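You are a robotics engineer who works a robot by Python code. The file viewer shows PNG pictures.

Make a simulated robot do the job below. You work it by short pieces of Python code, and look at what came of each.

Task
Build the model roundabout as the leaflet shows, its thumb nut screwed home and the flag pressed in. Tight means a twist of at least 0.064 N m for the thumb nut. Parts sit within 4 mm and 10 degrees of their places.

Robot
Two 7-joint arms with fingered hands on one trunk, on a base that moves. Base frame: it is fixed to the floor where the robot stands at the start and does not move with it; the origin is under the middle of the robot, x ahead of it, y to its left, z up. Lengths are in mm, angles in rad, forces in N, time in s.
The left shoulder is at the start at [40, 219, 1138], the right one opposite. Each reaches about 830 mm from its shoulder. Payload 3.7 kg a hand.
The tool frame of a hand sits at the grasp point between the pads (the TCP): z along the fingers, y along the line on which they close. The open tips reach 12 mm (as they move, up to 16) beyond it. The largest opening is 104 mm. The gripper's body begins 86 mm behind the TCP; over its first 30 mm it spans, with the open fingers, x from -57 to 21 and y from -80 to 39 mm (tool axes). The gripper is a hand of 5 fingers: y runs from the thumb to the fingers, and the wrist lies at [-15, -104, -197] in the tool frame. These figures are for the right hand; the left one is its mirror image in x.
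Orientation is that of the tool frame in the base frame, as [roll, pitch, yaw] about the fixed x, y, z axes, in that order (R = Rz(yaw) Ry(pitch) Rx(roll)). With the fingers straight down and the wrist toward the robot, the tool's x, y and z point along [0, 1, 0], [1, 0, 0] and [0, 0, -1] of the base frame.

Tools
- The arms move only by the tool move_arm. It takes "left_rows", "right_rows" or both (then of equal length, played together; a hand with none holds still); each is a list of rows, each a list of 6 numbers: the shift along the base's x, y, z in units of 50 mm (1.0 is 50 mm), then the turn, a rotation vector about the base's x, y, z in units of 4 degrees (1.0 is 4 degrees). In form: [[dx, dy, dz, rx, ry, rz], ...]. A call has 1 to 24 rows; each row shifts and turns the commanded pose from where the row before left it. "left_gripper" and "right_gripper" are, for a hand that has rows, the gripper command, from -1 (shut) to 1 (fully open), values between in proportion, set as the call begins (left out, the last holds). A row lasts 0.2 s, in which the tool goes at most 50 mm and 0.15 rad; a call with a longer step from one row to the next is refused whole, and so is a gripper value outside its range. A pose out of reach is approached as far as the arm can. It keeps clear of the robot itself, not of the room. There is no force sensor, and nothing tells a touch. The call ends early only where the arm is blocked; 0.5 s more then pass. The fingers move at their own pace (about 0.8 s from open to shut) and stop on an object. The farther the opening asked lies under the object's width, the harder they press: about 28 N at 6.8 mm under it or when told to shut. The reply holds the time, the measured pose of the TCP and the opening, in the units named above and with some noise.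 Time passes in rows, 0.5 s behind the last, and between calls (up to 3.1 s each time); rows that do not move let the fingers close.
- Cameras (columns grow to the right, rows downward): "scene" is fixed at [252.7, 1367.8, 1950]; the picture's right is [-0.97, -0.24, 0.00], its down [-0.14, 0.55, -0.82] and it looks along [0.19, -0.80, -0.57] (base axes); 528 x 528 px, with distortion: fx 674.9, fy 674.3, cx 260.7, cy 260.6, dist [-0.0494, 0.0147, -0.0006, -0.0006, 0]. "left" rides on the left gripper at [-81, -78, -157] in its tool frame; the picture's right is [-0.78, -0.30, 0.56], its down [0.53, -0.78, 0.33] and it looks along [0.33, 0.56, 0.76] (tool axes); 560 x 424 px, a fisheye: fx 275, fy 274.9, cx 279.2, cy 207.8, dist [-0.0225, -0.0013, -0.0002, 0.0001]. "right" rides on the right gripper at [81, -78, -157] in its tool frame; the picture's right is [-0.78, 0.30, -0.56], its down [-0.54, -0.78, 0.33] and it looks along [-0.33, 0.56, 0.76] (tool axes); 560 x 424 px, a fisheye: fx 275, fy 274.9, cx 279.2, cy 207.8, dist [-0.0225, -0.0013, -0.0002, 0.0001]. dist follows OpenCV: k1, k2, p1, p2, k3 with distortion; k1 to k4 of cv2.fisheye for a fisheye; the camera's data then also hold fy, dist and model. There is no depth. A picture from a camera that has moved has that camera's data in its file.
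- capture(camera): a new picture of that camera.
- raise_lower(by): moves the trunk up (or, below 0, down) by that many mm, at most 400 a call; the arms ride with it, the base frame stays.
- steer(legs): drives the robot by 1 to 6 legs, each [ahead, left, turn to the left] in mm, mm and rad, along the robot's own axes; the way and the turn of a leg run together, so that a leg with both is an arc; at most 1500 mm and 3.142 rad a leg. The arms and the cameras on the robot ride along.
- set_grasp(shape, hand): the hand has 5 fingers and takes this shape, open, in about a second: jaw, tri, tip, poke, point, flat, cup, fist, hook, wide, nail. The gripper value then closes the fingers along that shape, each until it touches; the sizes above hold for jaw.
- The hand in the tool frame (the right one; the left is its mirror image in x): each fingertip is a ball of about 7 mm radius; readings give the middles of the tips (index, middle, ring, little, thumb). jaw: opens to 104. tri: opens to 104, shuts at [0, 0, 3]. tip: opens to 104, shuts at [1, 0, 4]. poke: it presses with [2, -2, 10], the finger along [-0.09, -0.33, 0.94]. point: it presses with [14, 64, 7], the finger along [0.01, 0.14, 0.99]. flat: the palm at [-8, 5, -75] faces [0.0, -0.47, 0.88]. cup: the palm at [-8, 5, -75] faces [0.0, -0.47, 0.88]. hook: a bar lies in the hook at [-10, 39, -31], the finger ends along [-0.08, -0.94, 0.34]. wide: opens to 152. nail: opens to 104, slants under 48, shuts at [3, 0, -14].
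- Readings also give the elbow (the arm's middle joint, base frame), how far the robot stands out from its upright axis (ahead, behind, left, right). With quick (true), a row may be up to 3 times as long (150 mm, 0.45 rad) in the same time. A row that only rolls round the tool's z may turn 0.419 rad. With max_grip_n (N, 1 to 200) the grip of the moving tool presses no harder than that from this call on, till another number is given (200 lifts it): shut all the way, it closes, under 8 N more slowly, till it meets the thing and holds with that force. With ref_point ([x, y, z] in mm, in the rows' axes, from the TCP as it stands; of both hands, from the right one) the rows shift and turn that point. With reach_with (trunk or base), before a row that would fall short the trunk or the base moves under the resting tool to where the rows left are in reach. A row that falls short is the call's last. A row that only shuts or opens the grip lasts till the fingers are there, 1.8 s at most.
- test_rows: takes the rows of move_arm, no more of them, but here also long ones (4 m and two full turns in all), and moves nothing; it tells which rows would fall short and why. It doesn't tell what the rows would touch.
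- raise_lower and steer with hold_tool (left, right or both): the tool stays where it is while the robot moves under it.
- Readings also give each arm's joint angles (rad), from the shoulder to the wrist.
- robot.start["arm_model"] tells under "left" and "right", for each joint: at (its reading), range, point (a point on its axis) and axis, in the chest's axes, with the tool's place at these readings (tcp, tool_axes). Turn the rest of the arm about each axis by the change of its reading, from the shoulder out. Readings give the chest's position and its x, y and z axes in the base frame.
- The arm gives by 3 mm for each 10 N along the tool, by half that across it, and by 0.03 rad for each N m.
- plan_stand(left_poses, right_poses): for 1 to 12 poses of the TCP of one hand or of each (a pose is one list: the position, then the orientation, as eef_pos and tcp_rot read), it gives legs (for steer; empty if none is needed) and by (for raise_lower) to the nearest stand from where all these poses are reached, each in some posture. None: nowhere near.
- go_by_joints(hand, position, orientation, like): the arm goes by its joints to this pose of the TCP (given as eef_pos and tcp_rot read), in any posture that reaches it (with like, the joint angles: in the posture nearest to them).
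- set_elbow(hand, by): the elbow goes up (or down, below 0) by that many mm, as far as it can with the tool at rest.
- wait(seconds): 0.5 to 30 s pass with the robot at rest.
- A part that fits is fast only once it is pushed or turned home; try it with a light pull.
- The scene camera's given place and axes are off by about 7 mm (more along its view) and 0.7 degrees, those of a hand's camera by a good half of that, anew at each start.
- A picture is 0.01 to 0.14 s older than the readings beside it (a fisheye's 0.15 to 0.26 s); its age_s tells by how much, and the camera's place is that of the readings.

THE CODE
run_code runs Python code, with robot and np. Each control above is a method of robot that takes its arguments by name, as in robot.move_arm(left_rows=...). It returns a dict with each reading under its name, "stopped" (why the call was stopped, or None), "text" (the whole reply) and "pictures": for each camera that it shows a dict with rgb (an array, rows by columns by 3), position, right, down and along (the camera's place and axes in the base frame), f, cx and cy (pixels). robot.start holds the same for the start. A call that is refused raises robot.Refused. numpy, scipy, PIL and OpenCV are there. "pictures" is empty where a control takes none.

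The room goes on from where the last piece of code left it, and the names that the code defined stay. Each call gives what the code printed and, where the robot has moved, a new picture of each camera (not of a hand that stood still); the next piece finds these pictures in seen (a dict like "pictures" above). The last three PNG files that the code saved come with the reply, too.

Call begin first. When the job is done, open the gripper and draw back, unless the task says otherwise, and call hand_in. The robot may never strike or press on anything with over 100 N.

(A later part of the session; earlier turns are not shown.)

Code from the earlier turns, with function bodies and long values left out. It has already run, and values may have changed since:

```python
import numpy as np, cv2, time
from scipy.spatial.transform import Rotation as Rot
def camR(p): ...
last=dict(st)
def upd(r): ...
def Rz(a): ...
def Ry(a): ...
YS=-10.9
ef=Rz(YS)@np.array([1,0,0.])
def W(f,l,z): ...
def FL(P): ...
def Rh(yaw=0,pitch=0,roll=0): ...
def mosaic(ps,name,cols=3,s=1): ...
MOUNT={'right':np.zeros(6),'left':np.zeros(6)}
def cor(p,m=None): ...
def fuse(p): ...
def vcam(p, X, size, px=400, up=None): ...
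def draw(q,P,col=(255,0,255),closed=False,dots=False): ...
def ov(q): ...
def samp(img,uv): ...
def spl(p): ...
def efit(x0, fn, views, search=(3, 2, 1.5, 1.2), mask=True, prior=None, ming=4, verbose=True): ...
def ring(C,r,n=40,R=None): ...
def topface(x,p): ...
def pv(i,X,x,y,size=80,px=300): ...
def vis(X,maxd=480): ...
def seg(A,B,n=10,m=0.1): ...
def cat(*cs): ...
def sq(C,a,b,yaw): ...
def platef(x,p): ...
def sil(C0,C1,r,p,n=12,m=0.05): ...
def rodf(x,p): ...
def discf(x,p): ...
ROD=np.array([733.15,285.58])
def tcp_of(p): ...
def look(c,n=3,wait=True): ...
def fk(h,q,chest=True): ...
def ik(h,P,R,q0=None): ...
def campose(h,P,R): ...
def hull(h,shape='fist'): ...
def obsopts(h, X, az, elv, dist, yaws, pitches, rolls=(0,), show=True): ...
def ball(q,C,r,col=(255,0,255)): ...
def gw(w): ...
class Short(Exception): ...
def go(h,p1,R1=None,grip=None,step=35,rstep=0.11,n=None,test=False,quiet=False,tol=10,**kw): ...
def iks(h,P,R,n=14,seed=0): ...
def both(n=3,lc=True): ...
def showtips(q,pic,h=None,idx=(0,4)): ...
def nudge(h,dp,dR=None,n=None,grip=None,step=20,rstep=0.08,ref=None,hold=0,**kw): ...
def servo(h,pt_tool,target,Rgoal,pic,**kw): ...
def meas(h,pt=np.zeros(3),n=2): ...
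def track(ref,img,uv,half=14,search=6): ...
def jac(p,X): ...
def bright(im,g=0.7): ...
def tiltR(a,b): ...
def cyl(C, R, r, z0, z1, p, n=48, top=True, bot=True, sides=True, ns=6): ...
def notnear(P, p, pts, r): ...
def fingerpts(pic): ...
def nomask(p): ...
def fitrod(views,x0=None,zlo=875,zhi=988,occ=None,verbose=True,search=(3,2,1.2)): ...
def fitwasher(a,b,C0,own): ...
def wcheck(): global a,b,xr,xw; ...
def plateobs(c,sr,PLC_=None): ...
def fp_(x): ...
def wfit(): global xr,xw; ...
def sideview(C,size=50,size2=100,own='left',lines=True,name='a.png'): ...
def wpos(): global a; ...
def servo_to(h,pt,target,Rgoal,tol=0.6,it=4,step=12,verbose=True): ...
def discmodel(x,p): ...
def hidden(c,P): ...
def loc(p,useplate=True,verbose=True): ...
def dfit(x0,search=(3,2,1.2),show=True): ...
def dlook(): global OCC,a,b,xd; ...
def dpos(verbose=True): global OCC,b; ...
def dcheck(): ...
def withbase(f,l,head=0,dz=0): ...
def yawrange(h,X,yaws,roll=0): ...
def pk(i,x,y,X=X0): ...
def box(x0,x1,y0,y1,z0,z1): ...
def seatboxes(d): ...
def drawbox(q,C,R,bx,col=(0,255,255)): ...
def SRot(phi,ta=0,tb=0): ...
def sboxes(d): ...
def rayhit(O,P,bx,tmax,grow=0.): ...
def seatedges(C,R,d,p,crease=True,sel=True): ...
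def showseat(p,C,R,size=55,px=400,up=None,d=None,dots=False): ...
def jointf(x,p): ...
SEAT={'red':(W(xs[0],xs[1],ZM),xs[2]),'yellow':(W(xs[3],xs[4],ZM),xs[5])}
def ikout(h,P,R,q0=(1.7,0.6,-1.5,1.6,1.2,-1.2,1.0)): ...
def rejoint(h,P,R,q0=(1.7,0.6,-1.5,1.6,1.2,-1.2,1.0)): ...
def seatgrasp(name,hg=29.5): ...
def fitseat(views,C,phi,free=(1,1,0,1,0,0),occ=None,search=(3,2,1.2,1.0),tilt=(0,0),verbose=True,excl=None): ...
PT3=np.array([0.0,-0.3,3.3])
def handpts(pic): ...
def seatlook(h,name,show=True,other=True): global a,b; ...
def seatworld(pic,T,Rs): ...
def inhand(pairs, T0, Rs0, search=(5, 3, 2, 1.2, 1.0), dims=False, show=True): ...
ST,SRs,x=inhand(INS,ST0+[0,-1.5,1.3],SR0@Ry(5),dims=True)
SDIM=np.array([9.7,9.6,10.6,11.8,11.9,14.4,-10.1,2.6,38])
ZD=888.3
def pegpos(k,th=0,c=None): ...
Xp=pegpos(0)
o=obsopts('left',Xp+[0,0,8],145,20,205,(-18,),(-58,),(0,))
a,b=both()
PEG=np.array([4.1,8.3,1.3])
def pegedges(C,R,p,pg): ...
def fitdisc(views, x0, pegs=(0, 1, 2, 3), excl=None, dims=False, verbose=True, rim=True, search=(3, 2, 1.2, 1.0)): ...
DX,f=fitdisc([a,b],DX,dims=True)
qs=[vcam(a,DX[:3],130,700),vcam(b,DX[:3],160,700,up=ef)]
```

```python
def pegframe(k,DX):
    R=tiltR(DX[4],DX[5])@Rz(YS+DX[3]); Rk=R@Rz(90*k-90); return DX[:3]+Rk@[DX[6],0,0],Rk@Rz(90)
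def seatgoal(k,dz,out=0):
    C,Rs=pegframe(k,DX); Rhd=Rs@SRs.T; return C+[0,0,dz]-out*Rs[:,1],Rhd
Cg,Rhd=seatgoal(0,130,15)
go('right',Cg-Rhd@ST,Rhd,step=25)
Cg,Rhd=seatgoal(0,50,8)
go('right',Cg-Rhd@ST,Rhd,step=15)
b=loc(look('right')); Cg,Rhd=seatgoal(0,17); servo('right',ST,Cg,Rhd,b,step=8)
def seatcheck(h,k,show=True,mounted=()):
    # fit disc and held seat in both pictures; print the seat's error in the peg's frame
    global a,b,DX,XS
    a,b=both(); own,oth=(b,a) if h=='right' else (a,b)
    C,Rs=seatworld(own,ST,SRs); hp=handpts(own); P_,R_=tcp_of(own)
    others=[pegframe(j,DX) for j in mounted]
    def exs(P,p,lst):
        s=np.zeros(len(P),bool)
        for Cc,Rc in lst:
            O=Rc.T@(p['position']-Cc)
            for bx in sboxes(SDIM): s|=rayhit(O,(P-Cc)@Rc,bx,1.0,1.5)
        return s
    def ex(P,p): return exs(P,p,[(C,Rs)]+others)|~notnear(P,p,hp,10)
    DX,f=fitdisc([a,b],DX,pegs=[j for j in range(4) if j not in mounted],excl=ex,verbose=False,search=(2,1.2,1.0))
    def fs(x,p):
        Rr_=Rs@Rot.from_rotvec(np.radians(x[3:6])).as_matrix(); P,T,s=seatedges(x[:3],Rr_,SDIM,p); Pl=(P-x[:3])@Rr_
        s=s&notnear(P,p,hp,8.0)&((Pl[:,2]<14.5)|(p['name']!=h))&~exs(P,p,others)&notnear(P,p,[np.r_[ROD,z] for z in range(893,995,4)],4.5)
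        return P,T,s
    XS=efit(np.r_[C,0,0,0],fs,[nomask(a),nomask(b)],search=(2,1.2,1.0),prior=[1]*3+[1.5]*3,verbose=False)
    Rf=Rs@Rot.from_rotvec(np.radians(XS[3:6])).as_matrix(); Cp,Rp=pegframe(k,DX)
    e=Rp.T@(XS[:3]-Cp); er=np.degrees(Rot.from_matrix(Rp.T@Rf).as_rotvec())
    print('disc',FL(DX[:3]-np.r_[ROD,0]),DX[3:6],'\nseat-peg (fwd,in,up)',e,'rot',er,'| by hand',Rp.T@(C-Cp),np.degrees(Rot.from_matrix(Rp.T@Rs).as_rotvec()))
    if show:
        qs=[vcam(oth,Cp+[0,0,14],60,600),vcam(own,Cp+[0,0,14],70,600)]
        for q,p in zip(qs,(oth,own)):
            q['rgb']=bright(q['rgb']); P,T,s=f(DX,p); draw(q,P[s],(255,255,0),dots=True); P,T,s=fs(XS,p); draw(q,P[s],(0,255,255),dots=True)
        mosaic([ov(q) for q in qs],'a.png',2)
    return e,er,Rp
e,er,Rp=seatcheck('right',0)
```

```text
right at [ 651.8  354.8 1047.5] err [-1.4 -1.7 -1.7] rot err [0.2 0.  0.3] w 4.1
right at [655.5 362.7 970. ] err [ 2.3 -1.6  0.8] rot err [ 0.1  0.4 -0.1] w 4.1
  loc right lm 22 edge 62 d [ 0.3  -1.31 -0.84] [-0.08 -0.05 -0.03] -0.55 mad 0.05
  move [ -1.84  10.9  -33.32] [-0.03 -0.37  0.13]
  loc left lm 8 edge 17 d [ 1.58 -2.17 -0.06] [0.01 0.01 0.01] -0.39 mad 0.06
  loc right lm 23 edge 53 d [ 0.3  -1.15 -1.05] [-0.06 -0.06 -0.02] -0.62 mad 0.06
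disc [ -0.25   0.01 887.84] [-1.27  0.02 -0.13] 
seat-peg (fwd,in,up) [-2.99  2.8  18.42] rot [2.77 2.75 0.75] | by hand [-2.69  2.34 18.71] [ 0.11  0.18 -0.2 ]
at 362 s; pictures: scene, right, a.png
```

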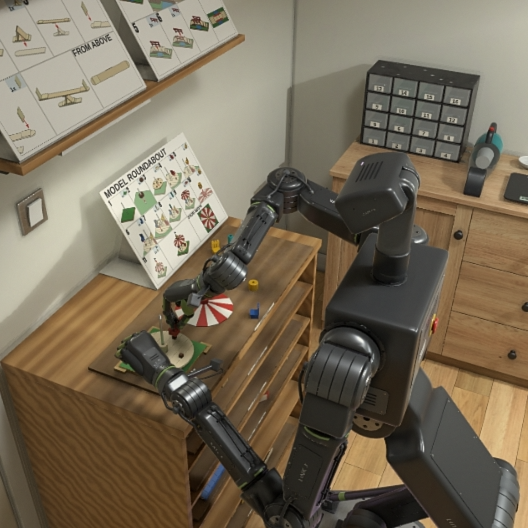

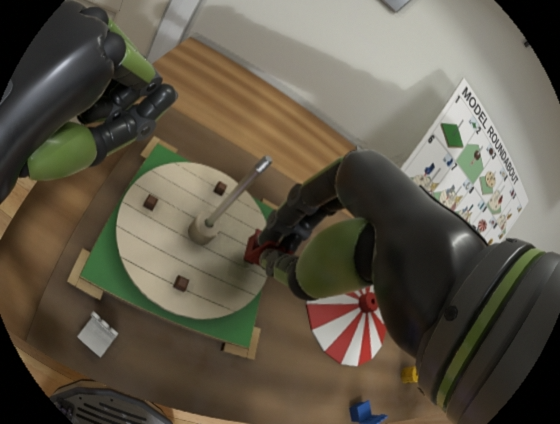

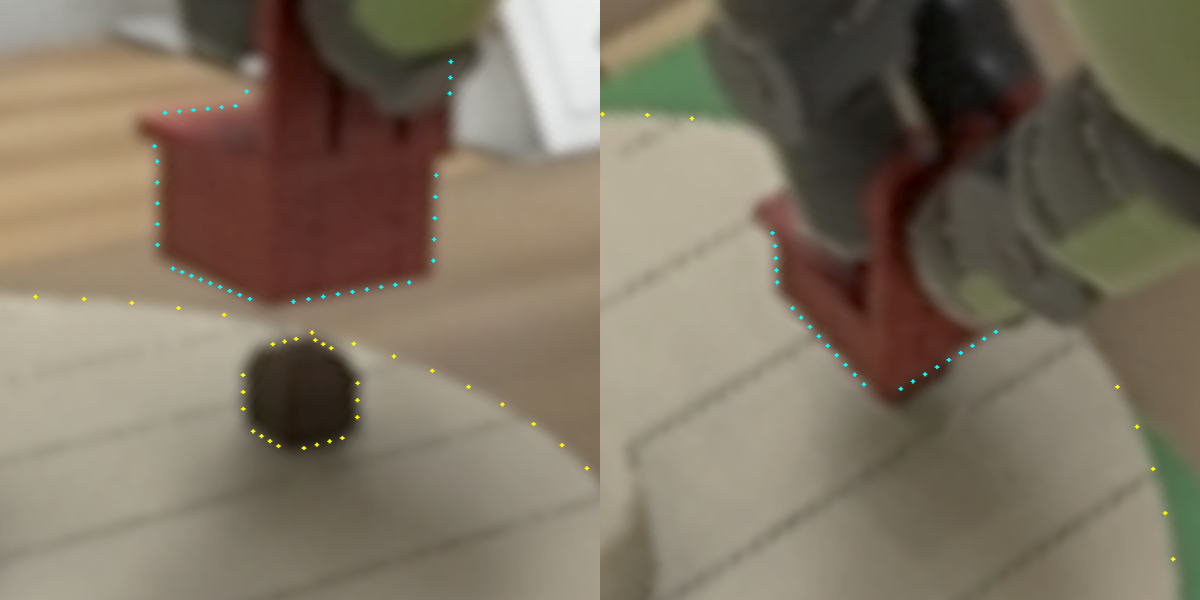

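```python
def seaterr(h,k,verbose=True):
    p=loc(look(h,2),verbose=False); C,Rs=seatworld(p,ST,SRs); Cp,Rp=pegframe(k,DX); e=Rp.T@(C-Cp); er=np.degrees(Rot.from_matrix(Rp.T@Rs).as_rotvec())
    if verbose: print('  seat-peg',e,er)
    return e,er,Rp
def seatservo(h,k,z,bias=(0,0),tol=0.45,it=5,step=4):
    for i in range(it):
        e,er,Rp=seaterr(h,k); d=np.r_[np.array(bias)-e[:2],z-e[2]]
        if (np.linalg.norm(d[:2])<tol and abs(d[2])<0.9) or i==it-1: return e
        nudge(h,Rp@d,step=step)
seatservo('right',0,11.0,bias=(0.15,-0.2))
e,er,Rp=seatcheck('right',0)
```

```text
seat-peg [-2.62  2.24 18.78] [ 0.11  0.18 -0.21]
  seat-peg [ 0.32 -0.72 10.28] [ 0.12  0.16 -0.21]
  seat-peg [ 0.82  1.   12.  ] [ 0.1   0.16 -0.2 ]
  seat-peg [ 0.24 -0.9  10.62] [ 0.14  0.15 -0.21]
  seat-peg [ 0.26 -0.69 11.46] [ 0.09  0.19 -0.23]
  loc left lm 7 edge 4 d [-0.05 -0.14  0.25] [0.01 0.01 0.06] -0.29 mad 0.06
  loc right lm 22 edge 51 d [ 0.02 -1.41 -1.21] [-0.04 -0.05 -0.04] -0.58 mad 0.07
disc [  0.07   0.15 887.07] [-1.18  0.19 -0.65] 
seat-peg (fwd,in,up) [ 0.3  -1.27 11.43] rot [1.29 1.85 0.43] | by hand [-0.01 -0.84 12.39] [-0.09  0.71 -0.32]
at 368 s; pictures: scene, right, a.png
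```

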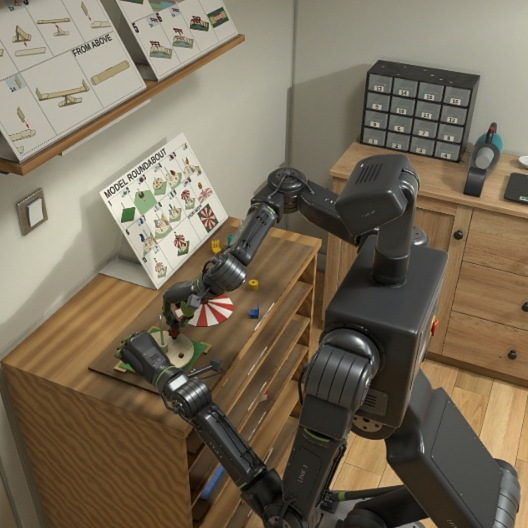

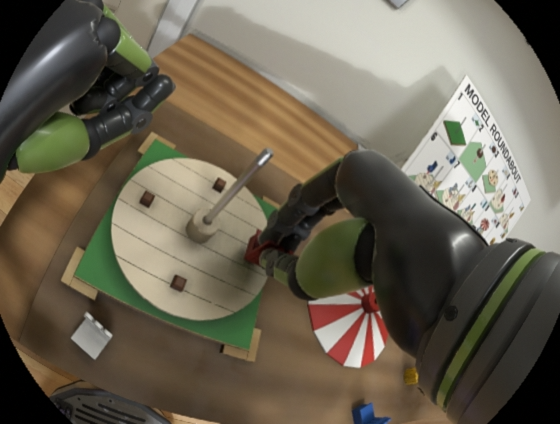

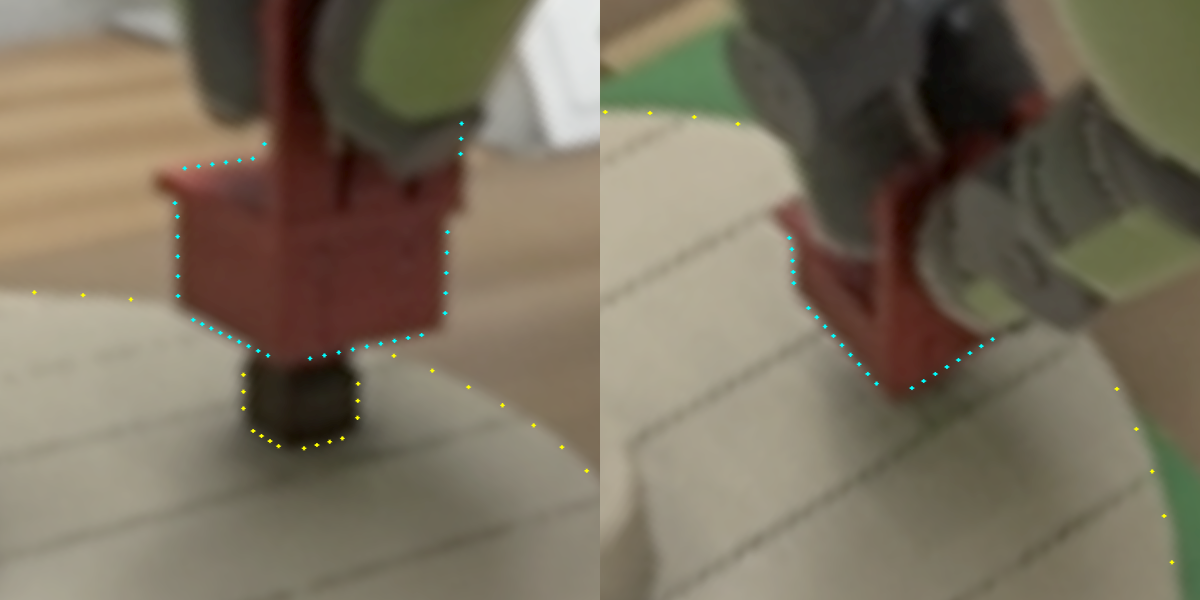

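```python
LCACHE={}
def locc(p):
    # a camera that has not moved keeps its best earlier correction
    h=p['name']; raw=p.get('raw',p); c=LCACHE.get(h)
    if c is not None and np.linalg.norm(c[0]-raw['position'])<0.35 and np.abs(c[1]-camR(raw)).max()<0.001:
        q=dict(p); q['position']=c[2]+raw['position']-c[0]; q['right'],q['down'],q['along']=c[3].T; return q
    return loc(p)
def pin(p): raw=p['raw']; LCACHE[p['name']]=(raw['position'].copy(),camR(raw),p['position'].copy(),camR(p))
def both(n=3,lc=True):
    a=look('left',n); b=look('right',n,False)
    return (locc(a),locc(b)) if lc else (a,b)
def relocdisc(p,DX,pegs,excl=None):
    # shift the picture's pose so that the disc is where DX has it
    x,f=fitdisc([p],DX,pegs=pegs,excl=excl,verbose=False); return x
a=cor(a['raw'],MOUNT['left']+np.r_[camR(a['raw']).T@[1.7,-1.71,-0.36],camR(a['raw']).T@np.radians([0.02,0.02,0.03])]); pin(a)
DX[:6]=np.r_[np.r_[ROD,888.0]+W(-0.3,0.05,0),-1.3,0,0]
nudge('right',Rp@[0.1,0.9,-1.5],n=1)
e,er,Rp=seatcheck('right',0,show=False)
nudge('right',Rp@np.r_[np.clip(-e[:2],-1,1),5.5-e[2]],step=1.5)
e,er,Rp=seatcheck('right',0)
```

```text
loc right lm 23 edge 52 d [ 0.04 -0.56 -0.08] [-0.05 -0.08 -0.05] -0.6 mad 0.06
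disc [ -0.03   0.3  887.4 ] [-1.29 -0.01 -0.2 ] 
seat-peg (fwd,in,up) [ 0.08 -0.18  9.56] rot [ 1.18  1.63 -0.73] | by hand [ 0.3   0.15 10.05] [ 0.13  0.2  -0.16]
  loc right lm 22 edge 52 d [ 0.06 -0.6  -0.73] [-0.07 -0.07 -0.01] -0.67 mad 0.05
disc [  0.09   0.9  887.41] [-1.76 -0.03 -0.21] 
seat-peg (fwd,in,up) [ 0.41 -0.53  5.4 ] rot [-1.41  1.8  -1.72] | by hand [0.21 0.84 6.31] [0.17 0.24 0.28]
at 371 s; pictures: scene, right, a.png
```

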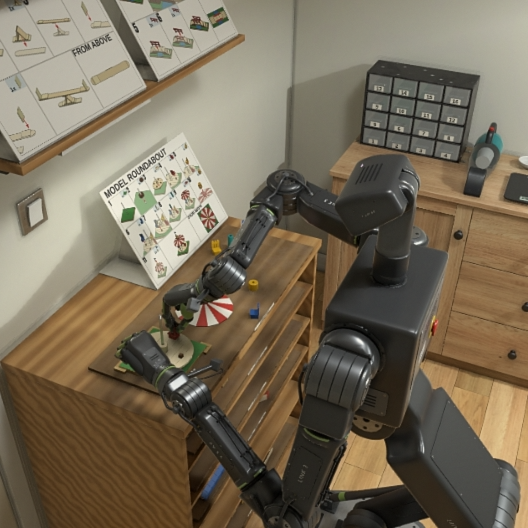

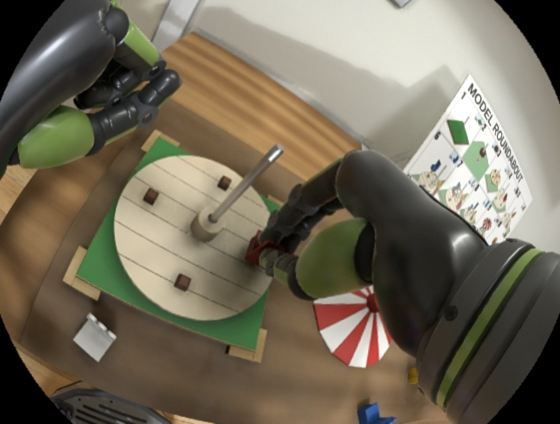

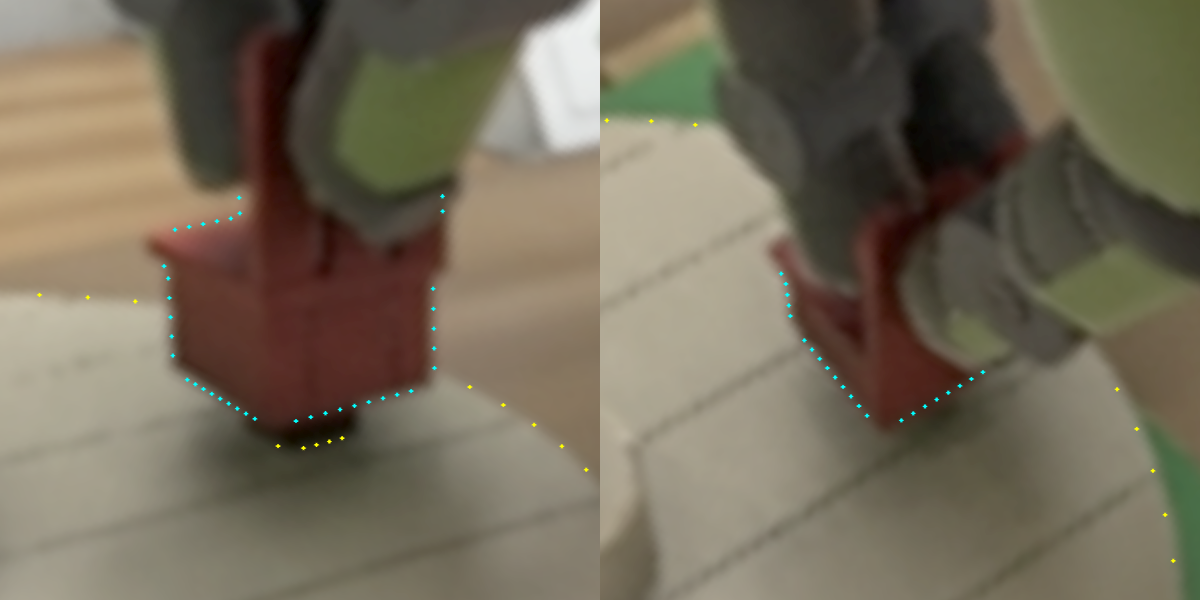

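```python
nudge('right',Rp@[0,-1.0,-3],n=2)
e,er,Rp=seatcheck('right',0,show=False)
nudge('right',Rp@[0,0,-e[2]-0.7],n=2)
e,er,Rp=seatcheck('right',0)
```

```text
loc right lm 23 edge 49 d [ 0.01 -0.93 -0.33] [-0.09 -0.07 -0.04] -0.63 mad 0.07
disc [  0.03   0.98 887.46] [-2.83 -0.   -0.18] 
seat-peg (fwd,in,up) [ 0.22 -0.94  2.61] rot [ 1.4   2.37 -0.45] | by hand [ 0.24 -0.42  3.42] [0.12 0.23 1.35]
  loc right lm 22 edge 49 d [-0.42 -0.45 -1.17] [-0.03 -0.03 -0.04] -0.7 mad 0.06
disc [  0.13   0.76 887.8 ] [-2.54  1.58 -0.33] 
seat-peg (fwd,in,up) [ 0.02 -0.96 -0.5 ] rot [0.34 1.27 0.04] | by hand [-0.13 -0.15  0.55] [-1.46  0.35  1.06]
at 373 s; pictures: scene, right, a.png
```

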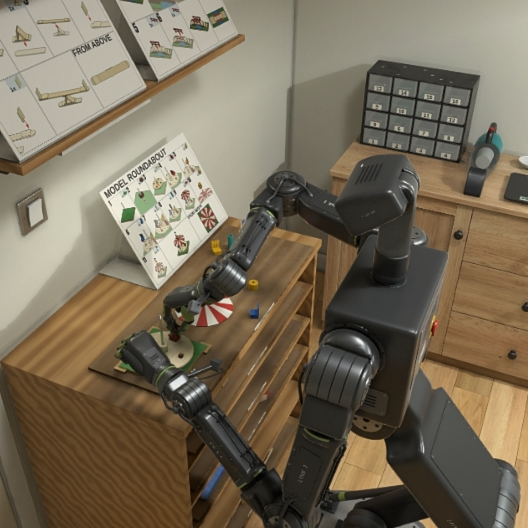

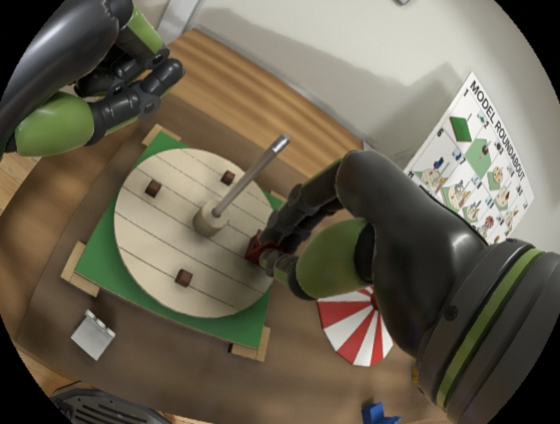

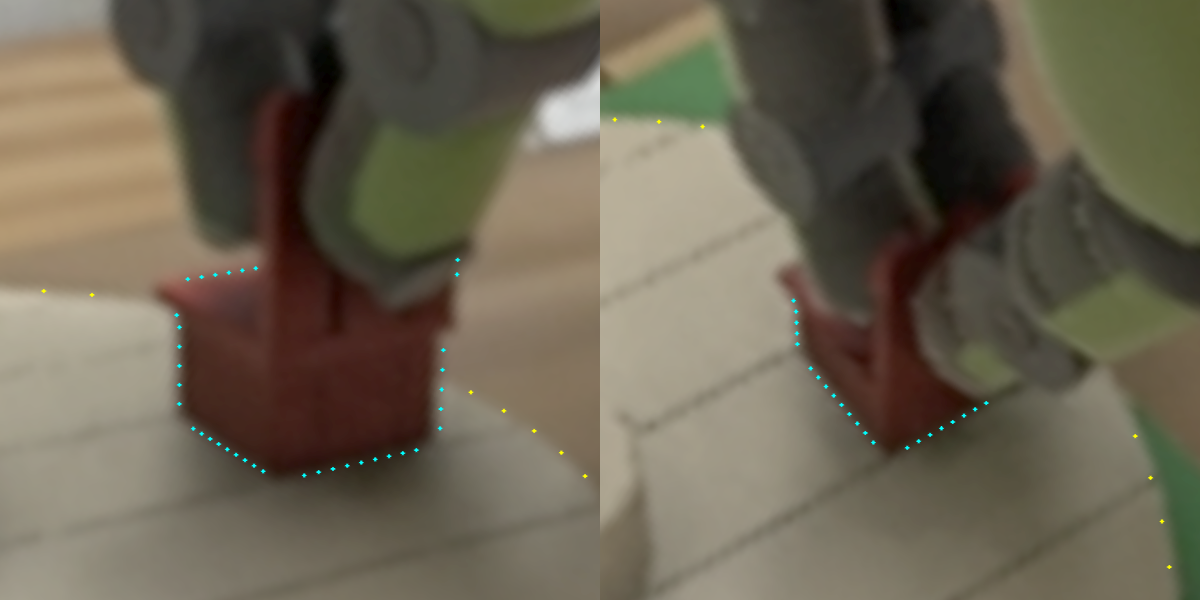

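```python
nudge('right',[0,0,0.8],n=1)
nudge('right',[0,0,0],n=2,grip=gw(16))
nudge('right',W(0,-3,24),n=4)
nudge('right',W(0,-50,90),n=5)
def survey(mounted,show=True):
    global a,b,DX
    a,b=both(); others=[pegframe(j,DX) for j in mounted]
    def exs(P,p,lst):
        s=np.zeros(len(P),bool)
        for Cc,Rc in lst:
            O=Rc.T@(p['position']-Cc)
            for bx in sboxes(SDIM): s|=rayhit(O,(P-Cc)@Rc,bx,1.0,1.5)
        return s
    DX,f=fitdisc([a,b],DX,pegs=[j for j in range(4) if j not in mounted],excl=lambda P,p:exs(P,p,others),verbose=False)
    print('disc',FL(DX[:3]-np.r_[ROD,0]),DX[3:6])
    qs=[vcam(a,DX[:3]+[0,0,15],140,700),vcam(b,DX[:3]+[0,0,15],160,700)]
    for q in qs: q['rgb']=bright(q['rgb'])
    for j in mounted:
        C,Rs=pegframe(j,DX); rest=[pegframe(i,DX) for i in mounted if i!=j]
        ex=lambda P,p: exs(P,p,rest)|~notnear(P,p,[np.r_[ROD,z] for z in range(893,995,4)],4.5)
        x=fitseat([a,b],C,DX[3]+90*j,free=(1,1,1,1,0,0),excl=ex,verbose=False,search=(2,1.2,1))
        print(' seat',j,Rs.T@(x[:3]-C),'yaw',(x[3]-DX[3]-90*j).round(1))
        for q,p in zip(qs,(a,b)):
            P,T,s=seatedges(C,Rs,SDIM,p); draw(q,P[s&~ex(P,p)],(0,255,255),dots=True)
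    if show: mosaic([ov(q) for q in qs],'a.png',2)
survey([0])
```

```text
loc left lm 19 edge 32 d [ 1.1  -1.82  0.28] [ 0.03  0.01 -0.03] -0.39 mad 0.05
  loc right lm 21 edge 70 d [ 1.05 -0.57 -0.73] [-0.05 -0.06 -0.04] -0.47 mad 0.1
disc [ -0.17   0.59 887.98] [-2.65  0.05  0.04]
 seat 0 [-0.52 -0.04  0.3 ] yaw 0.4
at 378 s; pictures: scene, right, a.png
```

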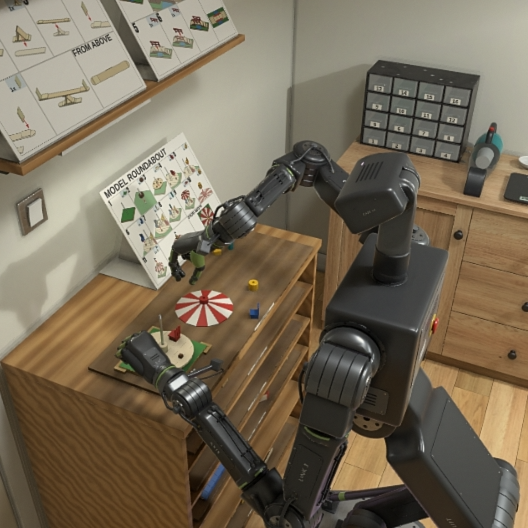

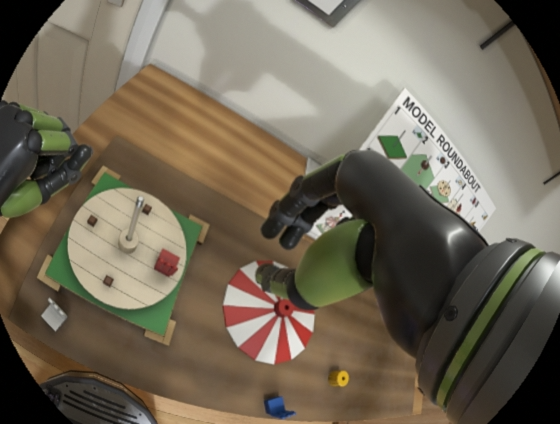

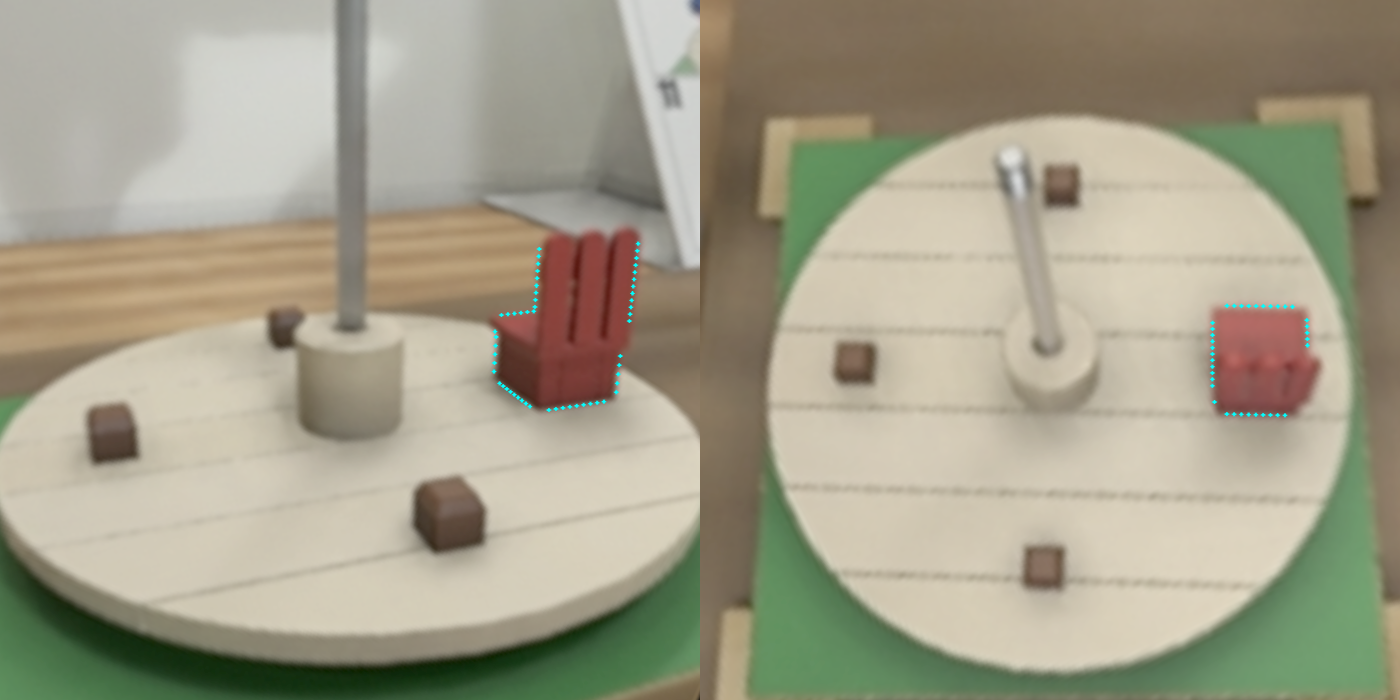

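```python
go('left',W(690,560,1040),Rh(-25,-50,0),step=20)
go('left',W(660,560,1090),Rh(-30,-10,0))
print(last['left_joint angles'],FL(last['left_elbow']))
go('right',W(620,120,1090),Rh(0,-10,0))
upd(robot.set_grasp(shape='fist',hand='right'))
upd(robot.set_grasp(shape='tri',hand='left'))
print(last['right_joint angles'],FL(last['right_elbow']),last['stands out'])
```

```text
left at [ 691.1  559.6 1038.9] err [ 1.  -0.6 -1.1] rot err [-0.1 -0.2  0.1] w 0.0
left at [ 659.7  559.2 1091. ] err [-0.5 -0.7  1. ] rot err [-0.   0.5 -0.2] w 0.0
[1.084, 0.686, -0.387, 1.957, 1.136, -1.71, 0.276] [ 431.27  777.99 1039.1 ]
right at [ 621.3  119.4 1092.3] err [ 1.2 -0.8  2.3] rot err [-0.3 -0.2  0.2] w 15.9
[2.044, 1.176, -1.606, 2.22, 1.236, -1.374, 1.079] [ 331.6  -139.72 1199.3 ] [568.0, 360.0, 491.0, 570.0]
at 386 s; pictures: scene, right, left
```

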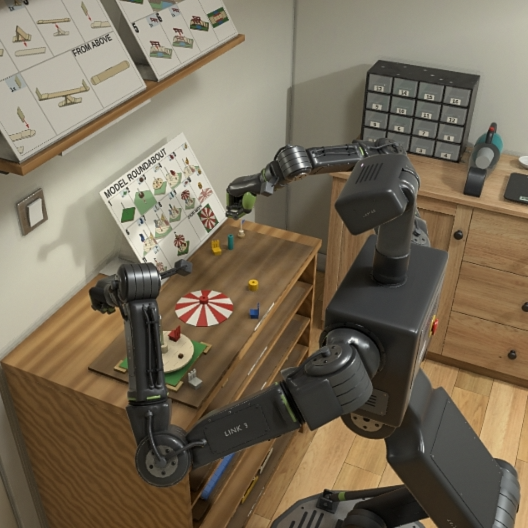

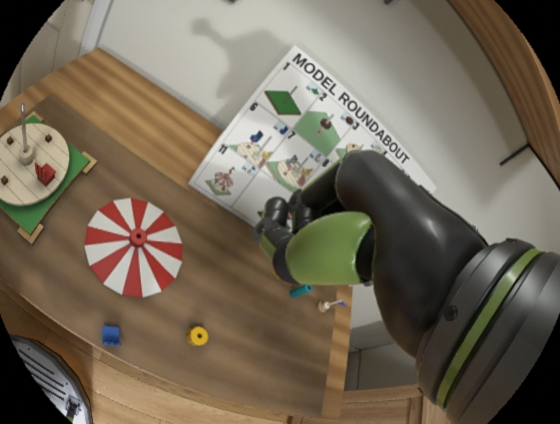

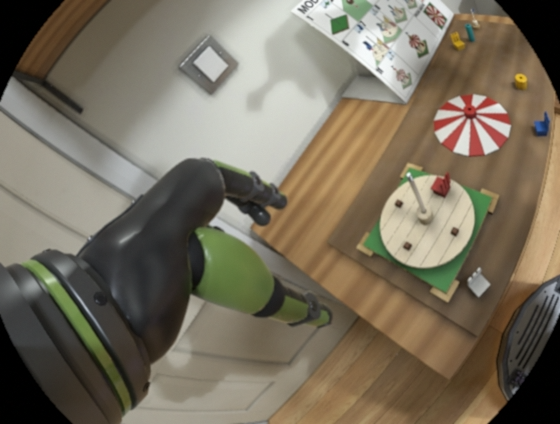

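```python
upd(robot.set_elbow(hand='left',by=120)); print(last['left_joint angles'],FL(last['left_elbow']))
upd(robot.steer(legs=[[0,-350,0]])); print(FL(last['chest position']),last['robot x, y, heading'])
Xg,phi=seatgrasp('yellow',28.5); Rg=Rh(phi-180,0,0)
go('left',W(740,30,1060),Rg,grip=gw(16))
go('left',Xg+[0,0,60],Rg); print(last['left_joint angles'],FL(last['left_elbow']),last['left_fingertips'],last['left_grip_width'])
o=obsopts('right',Xg,-125,25,260,(20,30,40),(-35,-42),(0,))
e,R,x=seatlook('left','yellow',other=False)
```

```text
[1.606, 1.044, -1.183, 1.96, 1.431, -1.194, 0.424] [ 375.21  850.7  1158.4 ]
[ 166.19   15.4  1143.5 ] [166.4, -15.3, -0.182]
left at [ 744.7   31.7 1059.7] err [ 5.   0.8 -0.3] rot err [-0.1  0.1  0.2] w 16.4
left at [763.6 -27.6 950.7] err [-2.8  3.3  1.4] rot err [0.  0.  0.2] w 18.6
[1.496, 0.22, -1.395, 1.225, 1.286, -1.066, 0.265] [ 511.95  289.73 1113.7 ] [[-8.2, 15.4, 3.8], [9.3, 16.8, 4.2], [25.5, -6.1, -56.7], [36.9, -8.3, -62.1], [0.4, -15.8, 2.8]] 18.6
(30, -35, 0) tcp [ 805. -216.  914.] px [ 92. 123.] free 79 zmin 894.0 dxy 156.0 jm 0.92 elbow [ 391. -462. 1093.]
(30, -42, 0) tcp [ 813. -212.  934.] px [ 74. 151.] free 68 zmin 908.0 dxy 155.0 jm 0.97 elbow [ 382. -462. 1063.]
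(40, -35, 0) tcp [ 801. -186.  914.] px [130. 142.] free 119 zmin 894.0 dxy 123.0 jm 0.64 elbow [ 414. -447. 1123.]
(40, -42, 0) tcp [ 808. -181.  934.] px [111. 170.] free 107 zmin 908.0 dxy 121.0 jm 0.81 elbow [ 407. -451. 1101.]
  n [33] mad 0.1
seat [ 0.71 -0.47 -0.  ] -0.1731472060615431 grasp err tool [ 0.01  5.51 57.67]
at 397 s; pictures: scene, right, left, a.png
```

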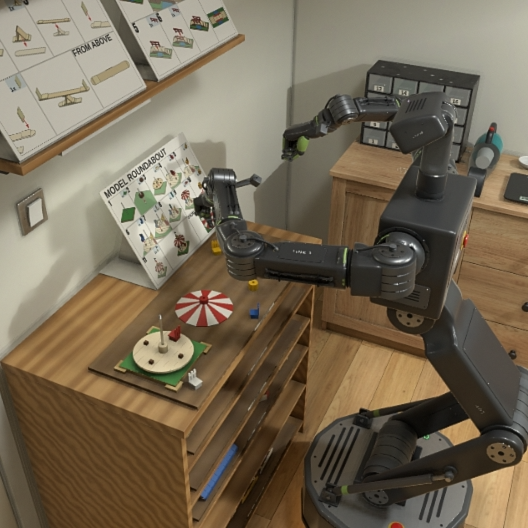

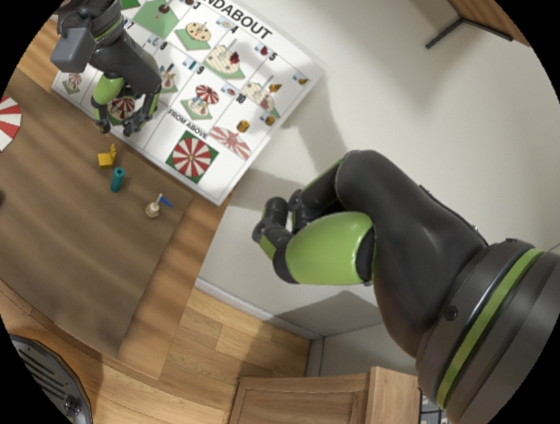

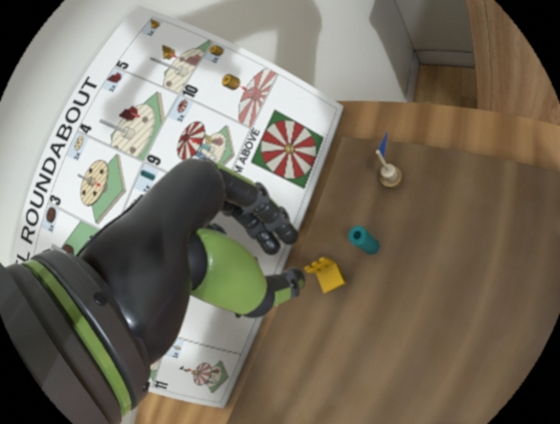

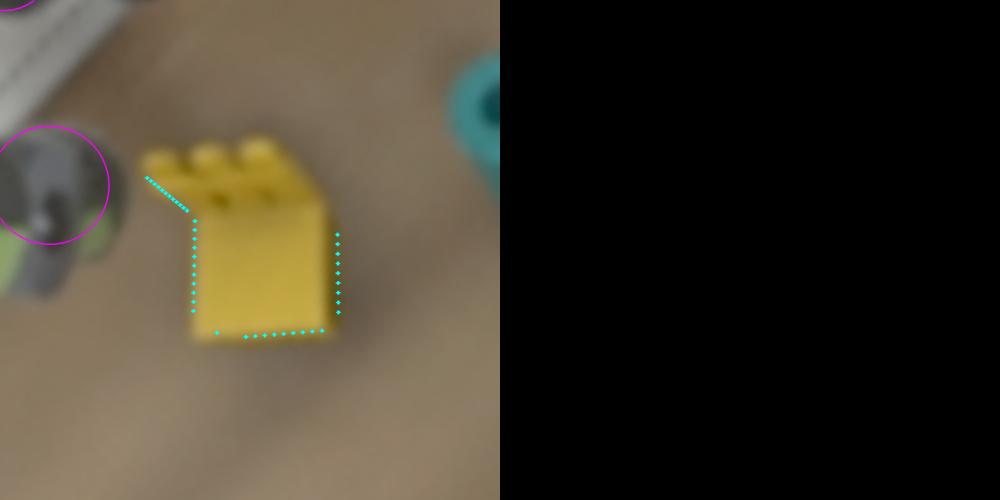

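```python
Rg=Rh(phi-180,-6,0)
a=servo_to('left',PT3,Xg+[0,0,24],Rg,tol=1.0,it=3,step=12)
a=servo_to('left',PT3,Xg,Rg,tol=0.7,it=4,step=6)
b=loc(look('right'))
C,phi=SEAT['yellow']
qs=[showseat(a,C,SRot(phi),80,500,dots=True,up=Rg[:,1]),showseat(b,C,SRot(phi),120,500,dots=True)]
for q in qs: showtips(q,a,idx=(0,1,4))
mosaic([ov(q) for q in qs],'a.png',2)
```

```text
servo err [  3.54  -3.24 -33.89] 5.88
  servo err [0.71 1.85 0.85] 0.38
  servo err [-0.63  0.55  0.05] 0.29
  servo err [ -0.05   0.26 -24.63] 0.34
  servo err [-1.28  0.48 -0.41] 0.14
  servo err [ 0.27  0.09 -1.1 ] 0.21
  servo err [-0.33  0.48  0.15] 0.18
  loc right lm 28 edge 0 d [-0.06  0.78  0.83] [ 0.03 -0.04  0.03] -0.36 mad 0.03
at 405 s; pictures: scene, left, a.png
```

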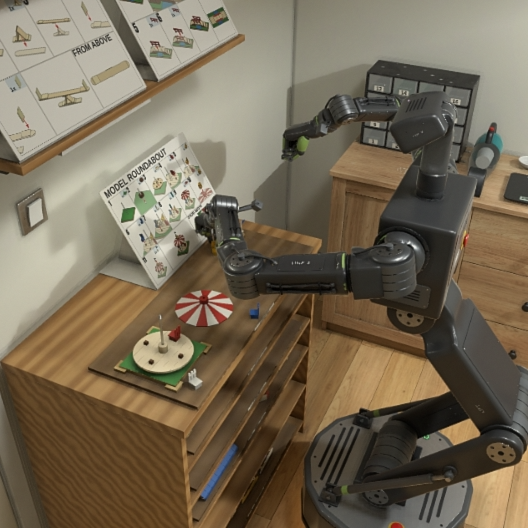

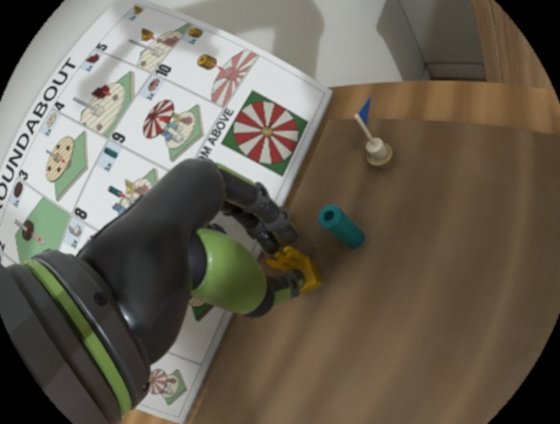

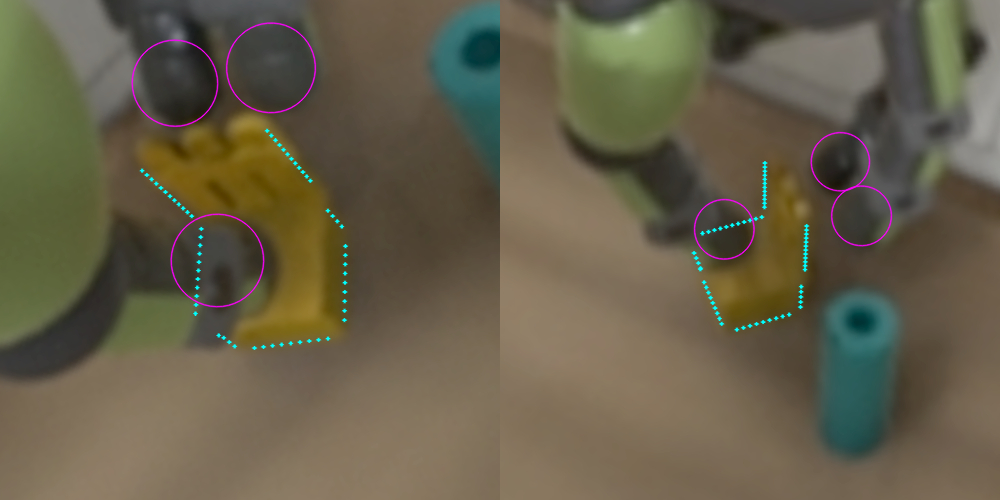

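```python
nudge('left',[0,0,0],n=2,grip=gw(9))
nudge('left',[0,0,0],n=1,grip=-1,max_grip_n=12)
print(last['left_grip_width'],last['left_fingertips'])
a=loc(look('left')); P,R=tcp_of(a); ST=R.T@(C-P); SRs=R.T@SRot(phi); print(ST)
nudge('left',[0,0,14],n=3)
a,b=both(); Cc,Rs=seatworld(a,ST,SRs)
mosaic([ov(showseat(a,Cc,Rs,70,500,dots=True,up=Rg[:,1])),ov(showseat(b,Cc,Rs,100,500,dots=True))],'a.png',2)
```

```text
0.0 [[-9.4, 6.7, 3.4], [8.0, 5.9, 4.5], [24.3, -7.2, -60.6], [36.7, -8.4, -66.6], [0.2, -5.6, 2.8]]
  loc left lm 21 edge 0 d [0.21 1.24 0.5 ] [ 0.02 -0.03  0.03] -0.36 mad 0.06
[  0.14 -12.33  30.48]
  loc left lm 22 edge 0 d [0.52 1.64 0.53] [ 0.01 -0.03  0.04] -0.36 mad 0.06
  loc right lm 28 edge 0 d [0.06 0.76 0.77] [ 0.03 -0.04  0.03] -0.36 mad 0.04
at 410 s; pictures: scene, left, a.png
```

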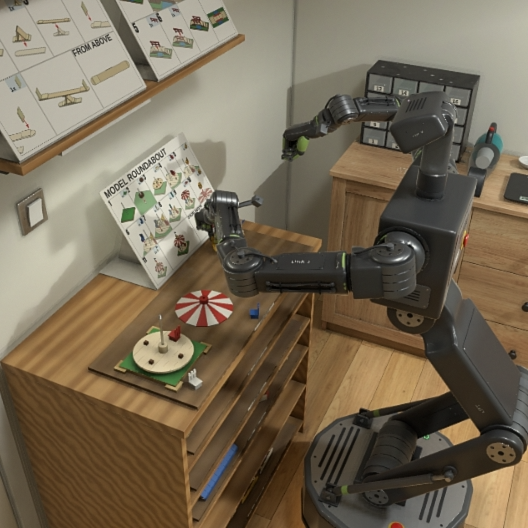

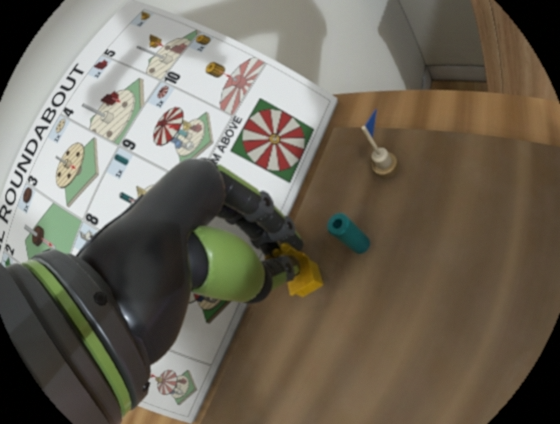

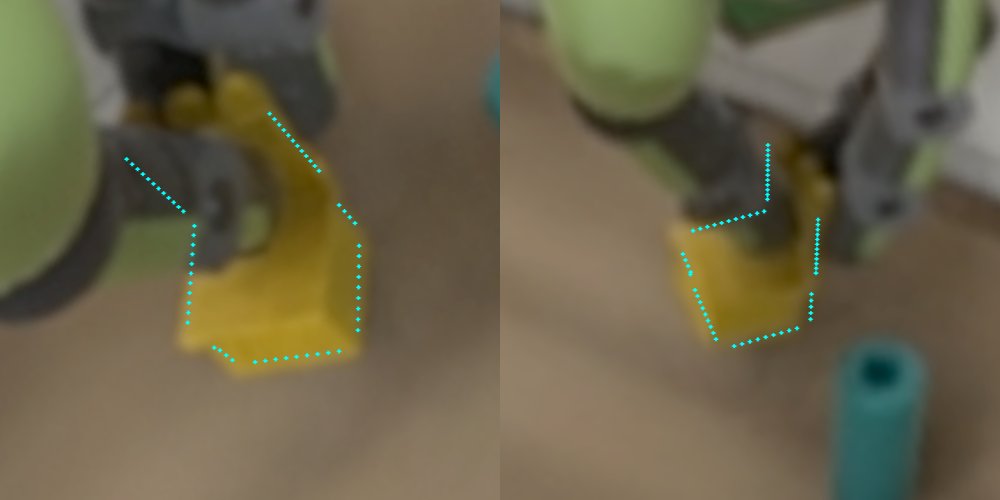

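```python
nudge('left',W(-5,0,70),n=4)
go('left',W(680,120,1110),Rh(-45,-6,0),step=30)
upd(robot.steer(legs=[[0,330,0]])); print(FL(last['chest position']),last['robot x, y, heading'])
XI=W(660,430,1090)
o=obsopts('right',XI,-108,3,170,(48,),(-42,),(5,))
go('right',W(720,200,1070),Rh(35,-35,0))
go('right',o[0][3],o[0][4]); print(last['right_joint angles'],FL(last['right_elbow']))
INS=[]
for y in (-25,-75):
    go('left',XI+[0,0,30],Rh(y,-6,0),step=25)
    a,b=both(); INS.append((b,a))
ST,SRs,x=inhand(INS,ST+[0,-1.5,0],SRs@Ry(-4))
print(np.degrees(Rot.from_matrix((Rh(-180,0,0).T@SRot(0)).T@SRs).as_rotvec()),last['left_joint angles'])
```

```text
left at [ 679.6  120.1 1109. ] err [-0.4  0.1 -1. ] rot err [-0.2 -0.2 -0.1] w 0.0
[ 166.1   335.77 1132.4 ] [227.4, 300.7, -0.188]
(48, -42, 5) tcp [ 769.  348. 1029.] px [143.  66.] free 63 zmin 999.0 dxy 109.0 jm 0.91 elbow [ 469.  -57. 1108.]
right at [ 718.3  203.1 1071.7] err [-1.1  3.4  1.7] rot err [-0.2 -0.4 -0.1] w 0.0
right at [ 769.4  350.7 1031. ] err [1.2 2.4 2.5] rot err [-0.3  0.3  0. ] w 0.0
[1.614, 0.642, -1.712, 1.613, 0.988, -0.096, 0.686] [ 470.37  -56.47 1145.8 ]
left at [ 659.1  427.7 1119.4] err [-1.3 -2.1 -0.6] rot err [0.2 0.1 0.1] w 0.0
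  loc left lm 33 edge 66 d [-0.17  0.09 -0.45] [ 0.01  0.01 -0.04] -0.45 mad 0.07
  loc right lm 1 edge 35 d [-0.85  0.37 -1.25] [-0.02  0.03  0.02] -0.41 mad 0.08
left at [ 661.5  431.1 1121.5] err [1.7 0.8 1.5] rot err [-0.2  0.2 -0.3] w 0.0
  loc left lm 15 edge 64 d [-0.28 -0.58 -0.94] [0.01 0.05 0.01] -0.48 mad 0.07
  loc right lm 1 edge 35 d [-0.89  0.34 -1.34] [-0.02  0.03  0.02] -0.41 mad 0.08
  n [34, 39, 30] mad 0.139
T [ -3.29 -15.5   25.95] rot [ 5.16 -3.64  6.6 ] off [ 0.43 -0.12 -0.01  0.03  0.07 -1.01] dims [  9.7   9.6  10.6  11.8  11.9  14.4 -10.1   2.6   4.7]
[  4.45 -13.63   7.16] [1.627, 0.658, -1.077, 1.524, 1.887, -1.4, -0.374]
at 425 s; pictures: scene, right, left, a.png
```

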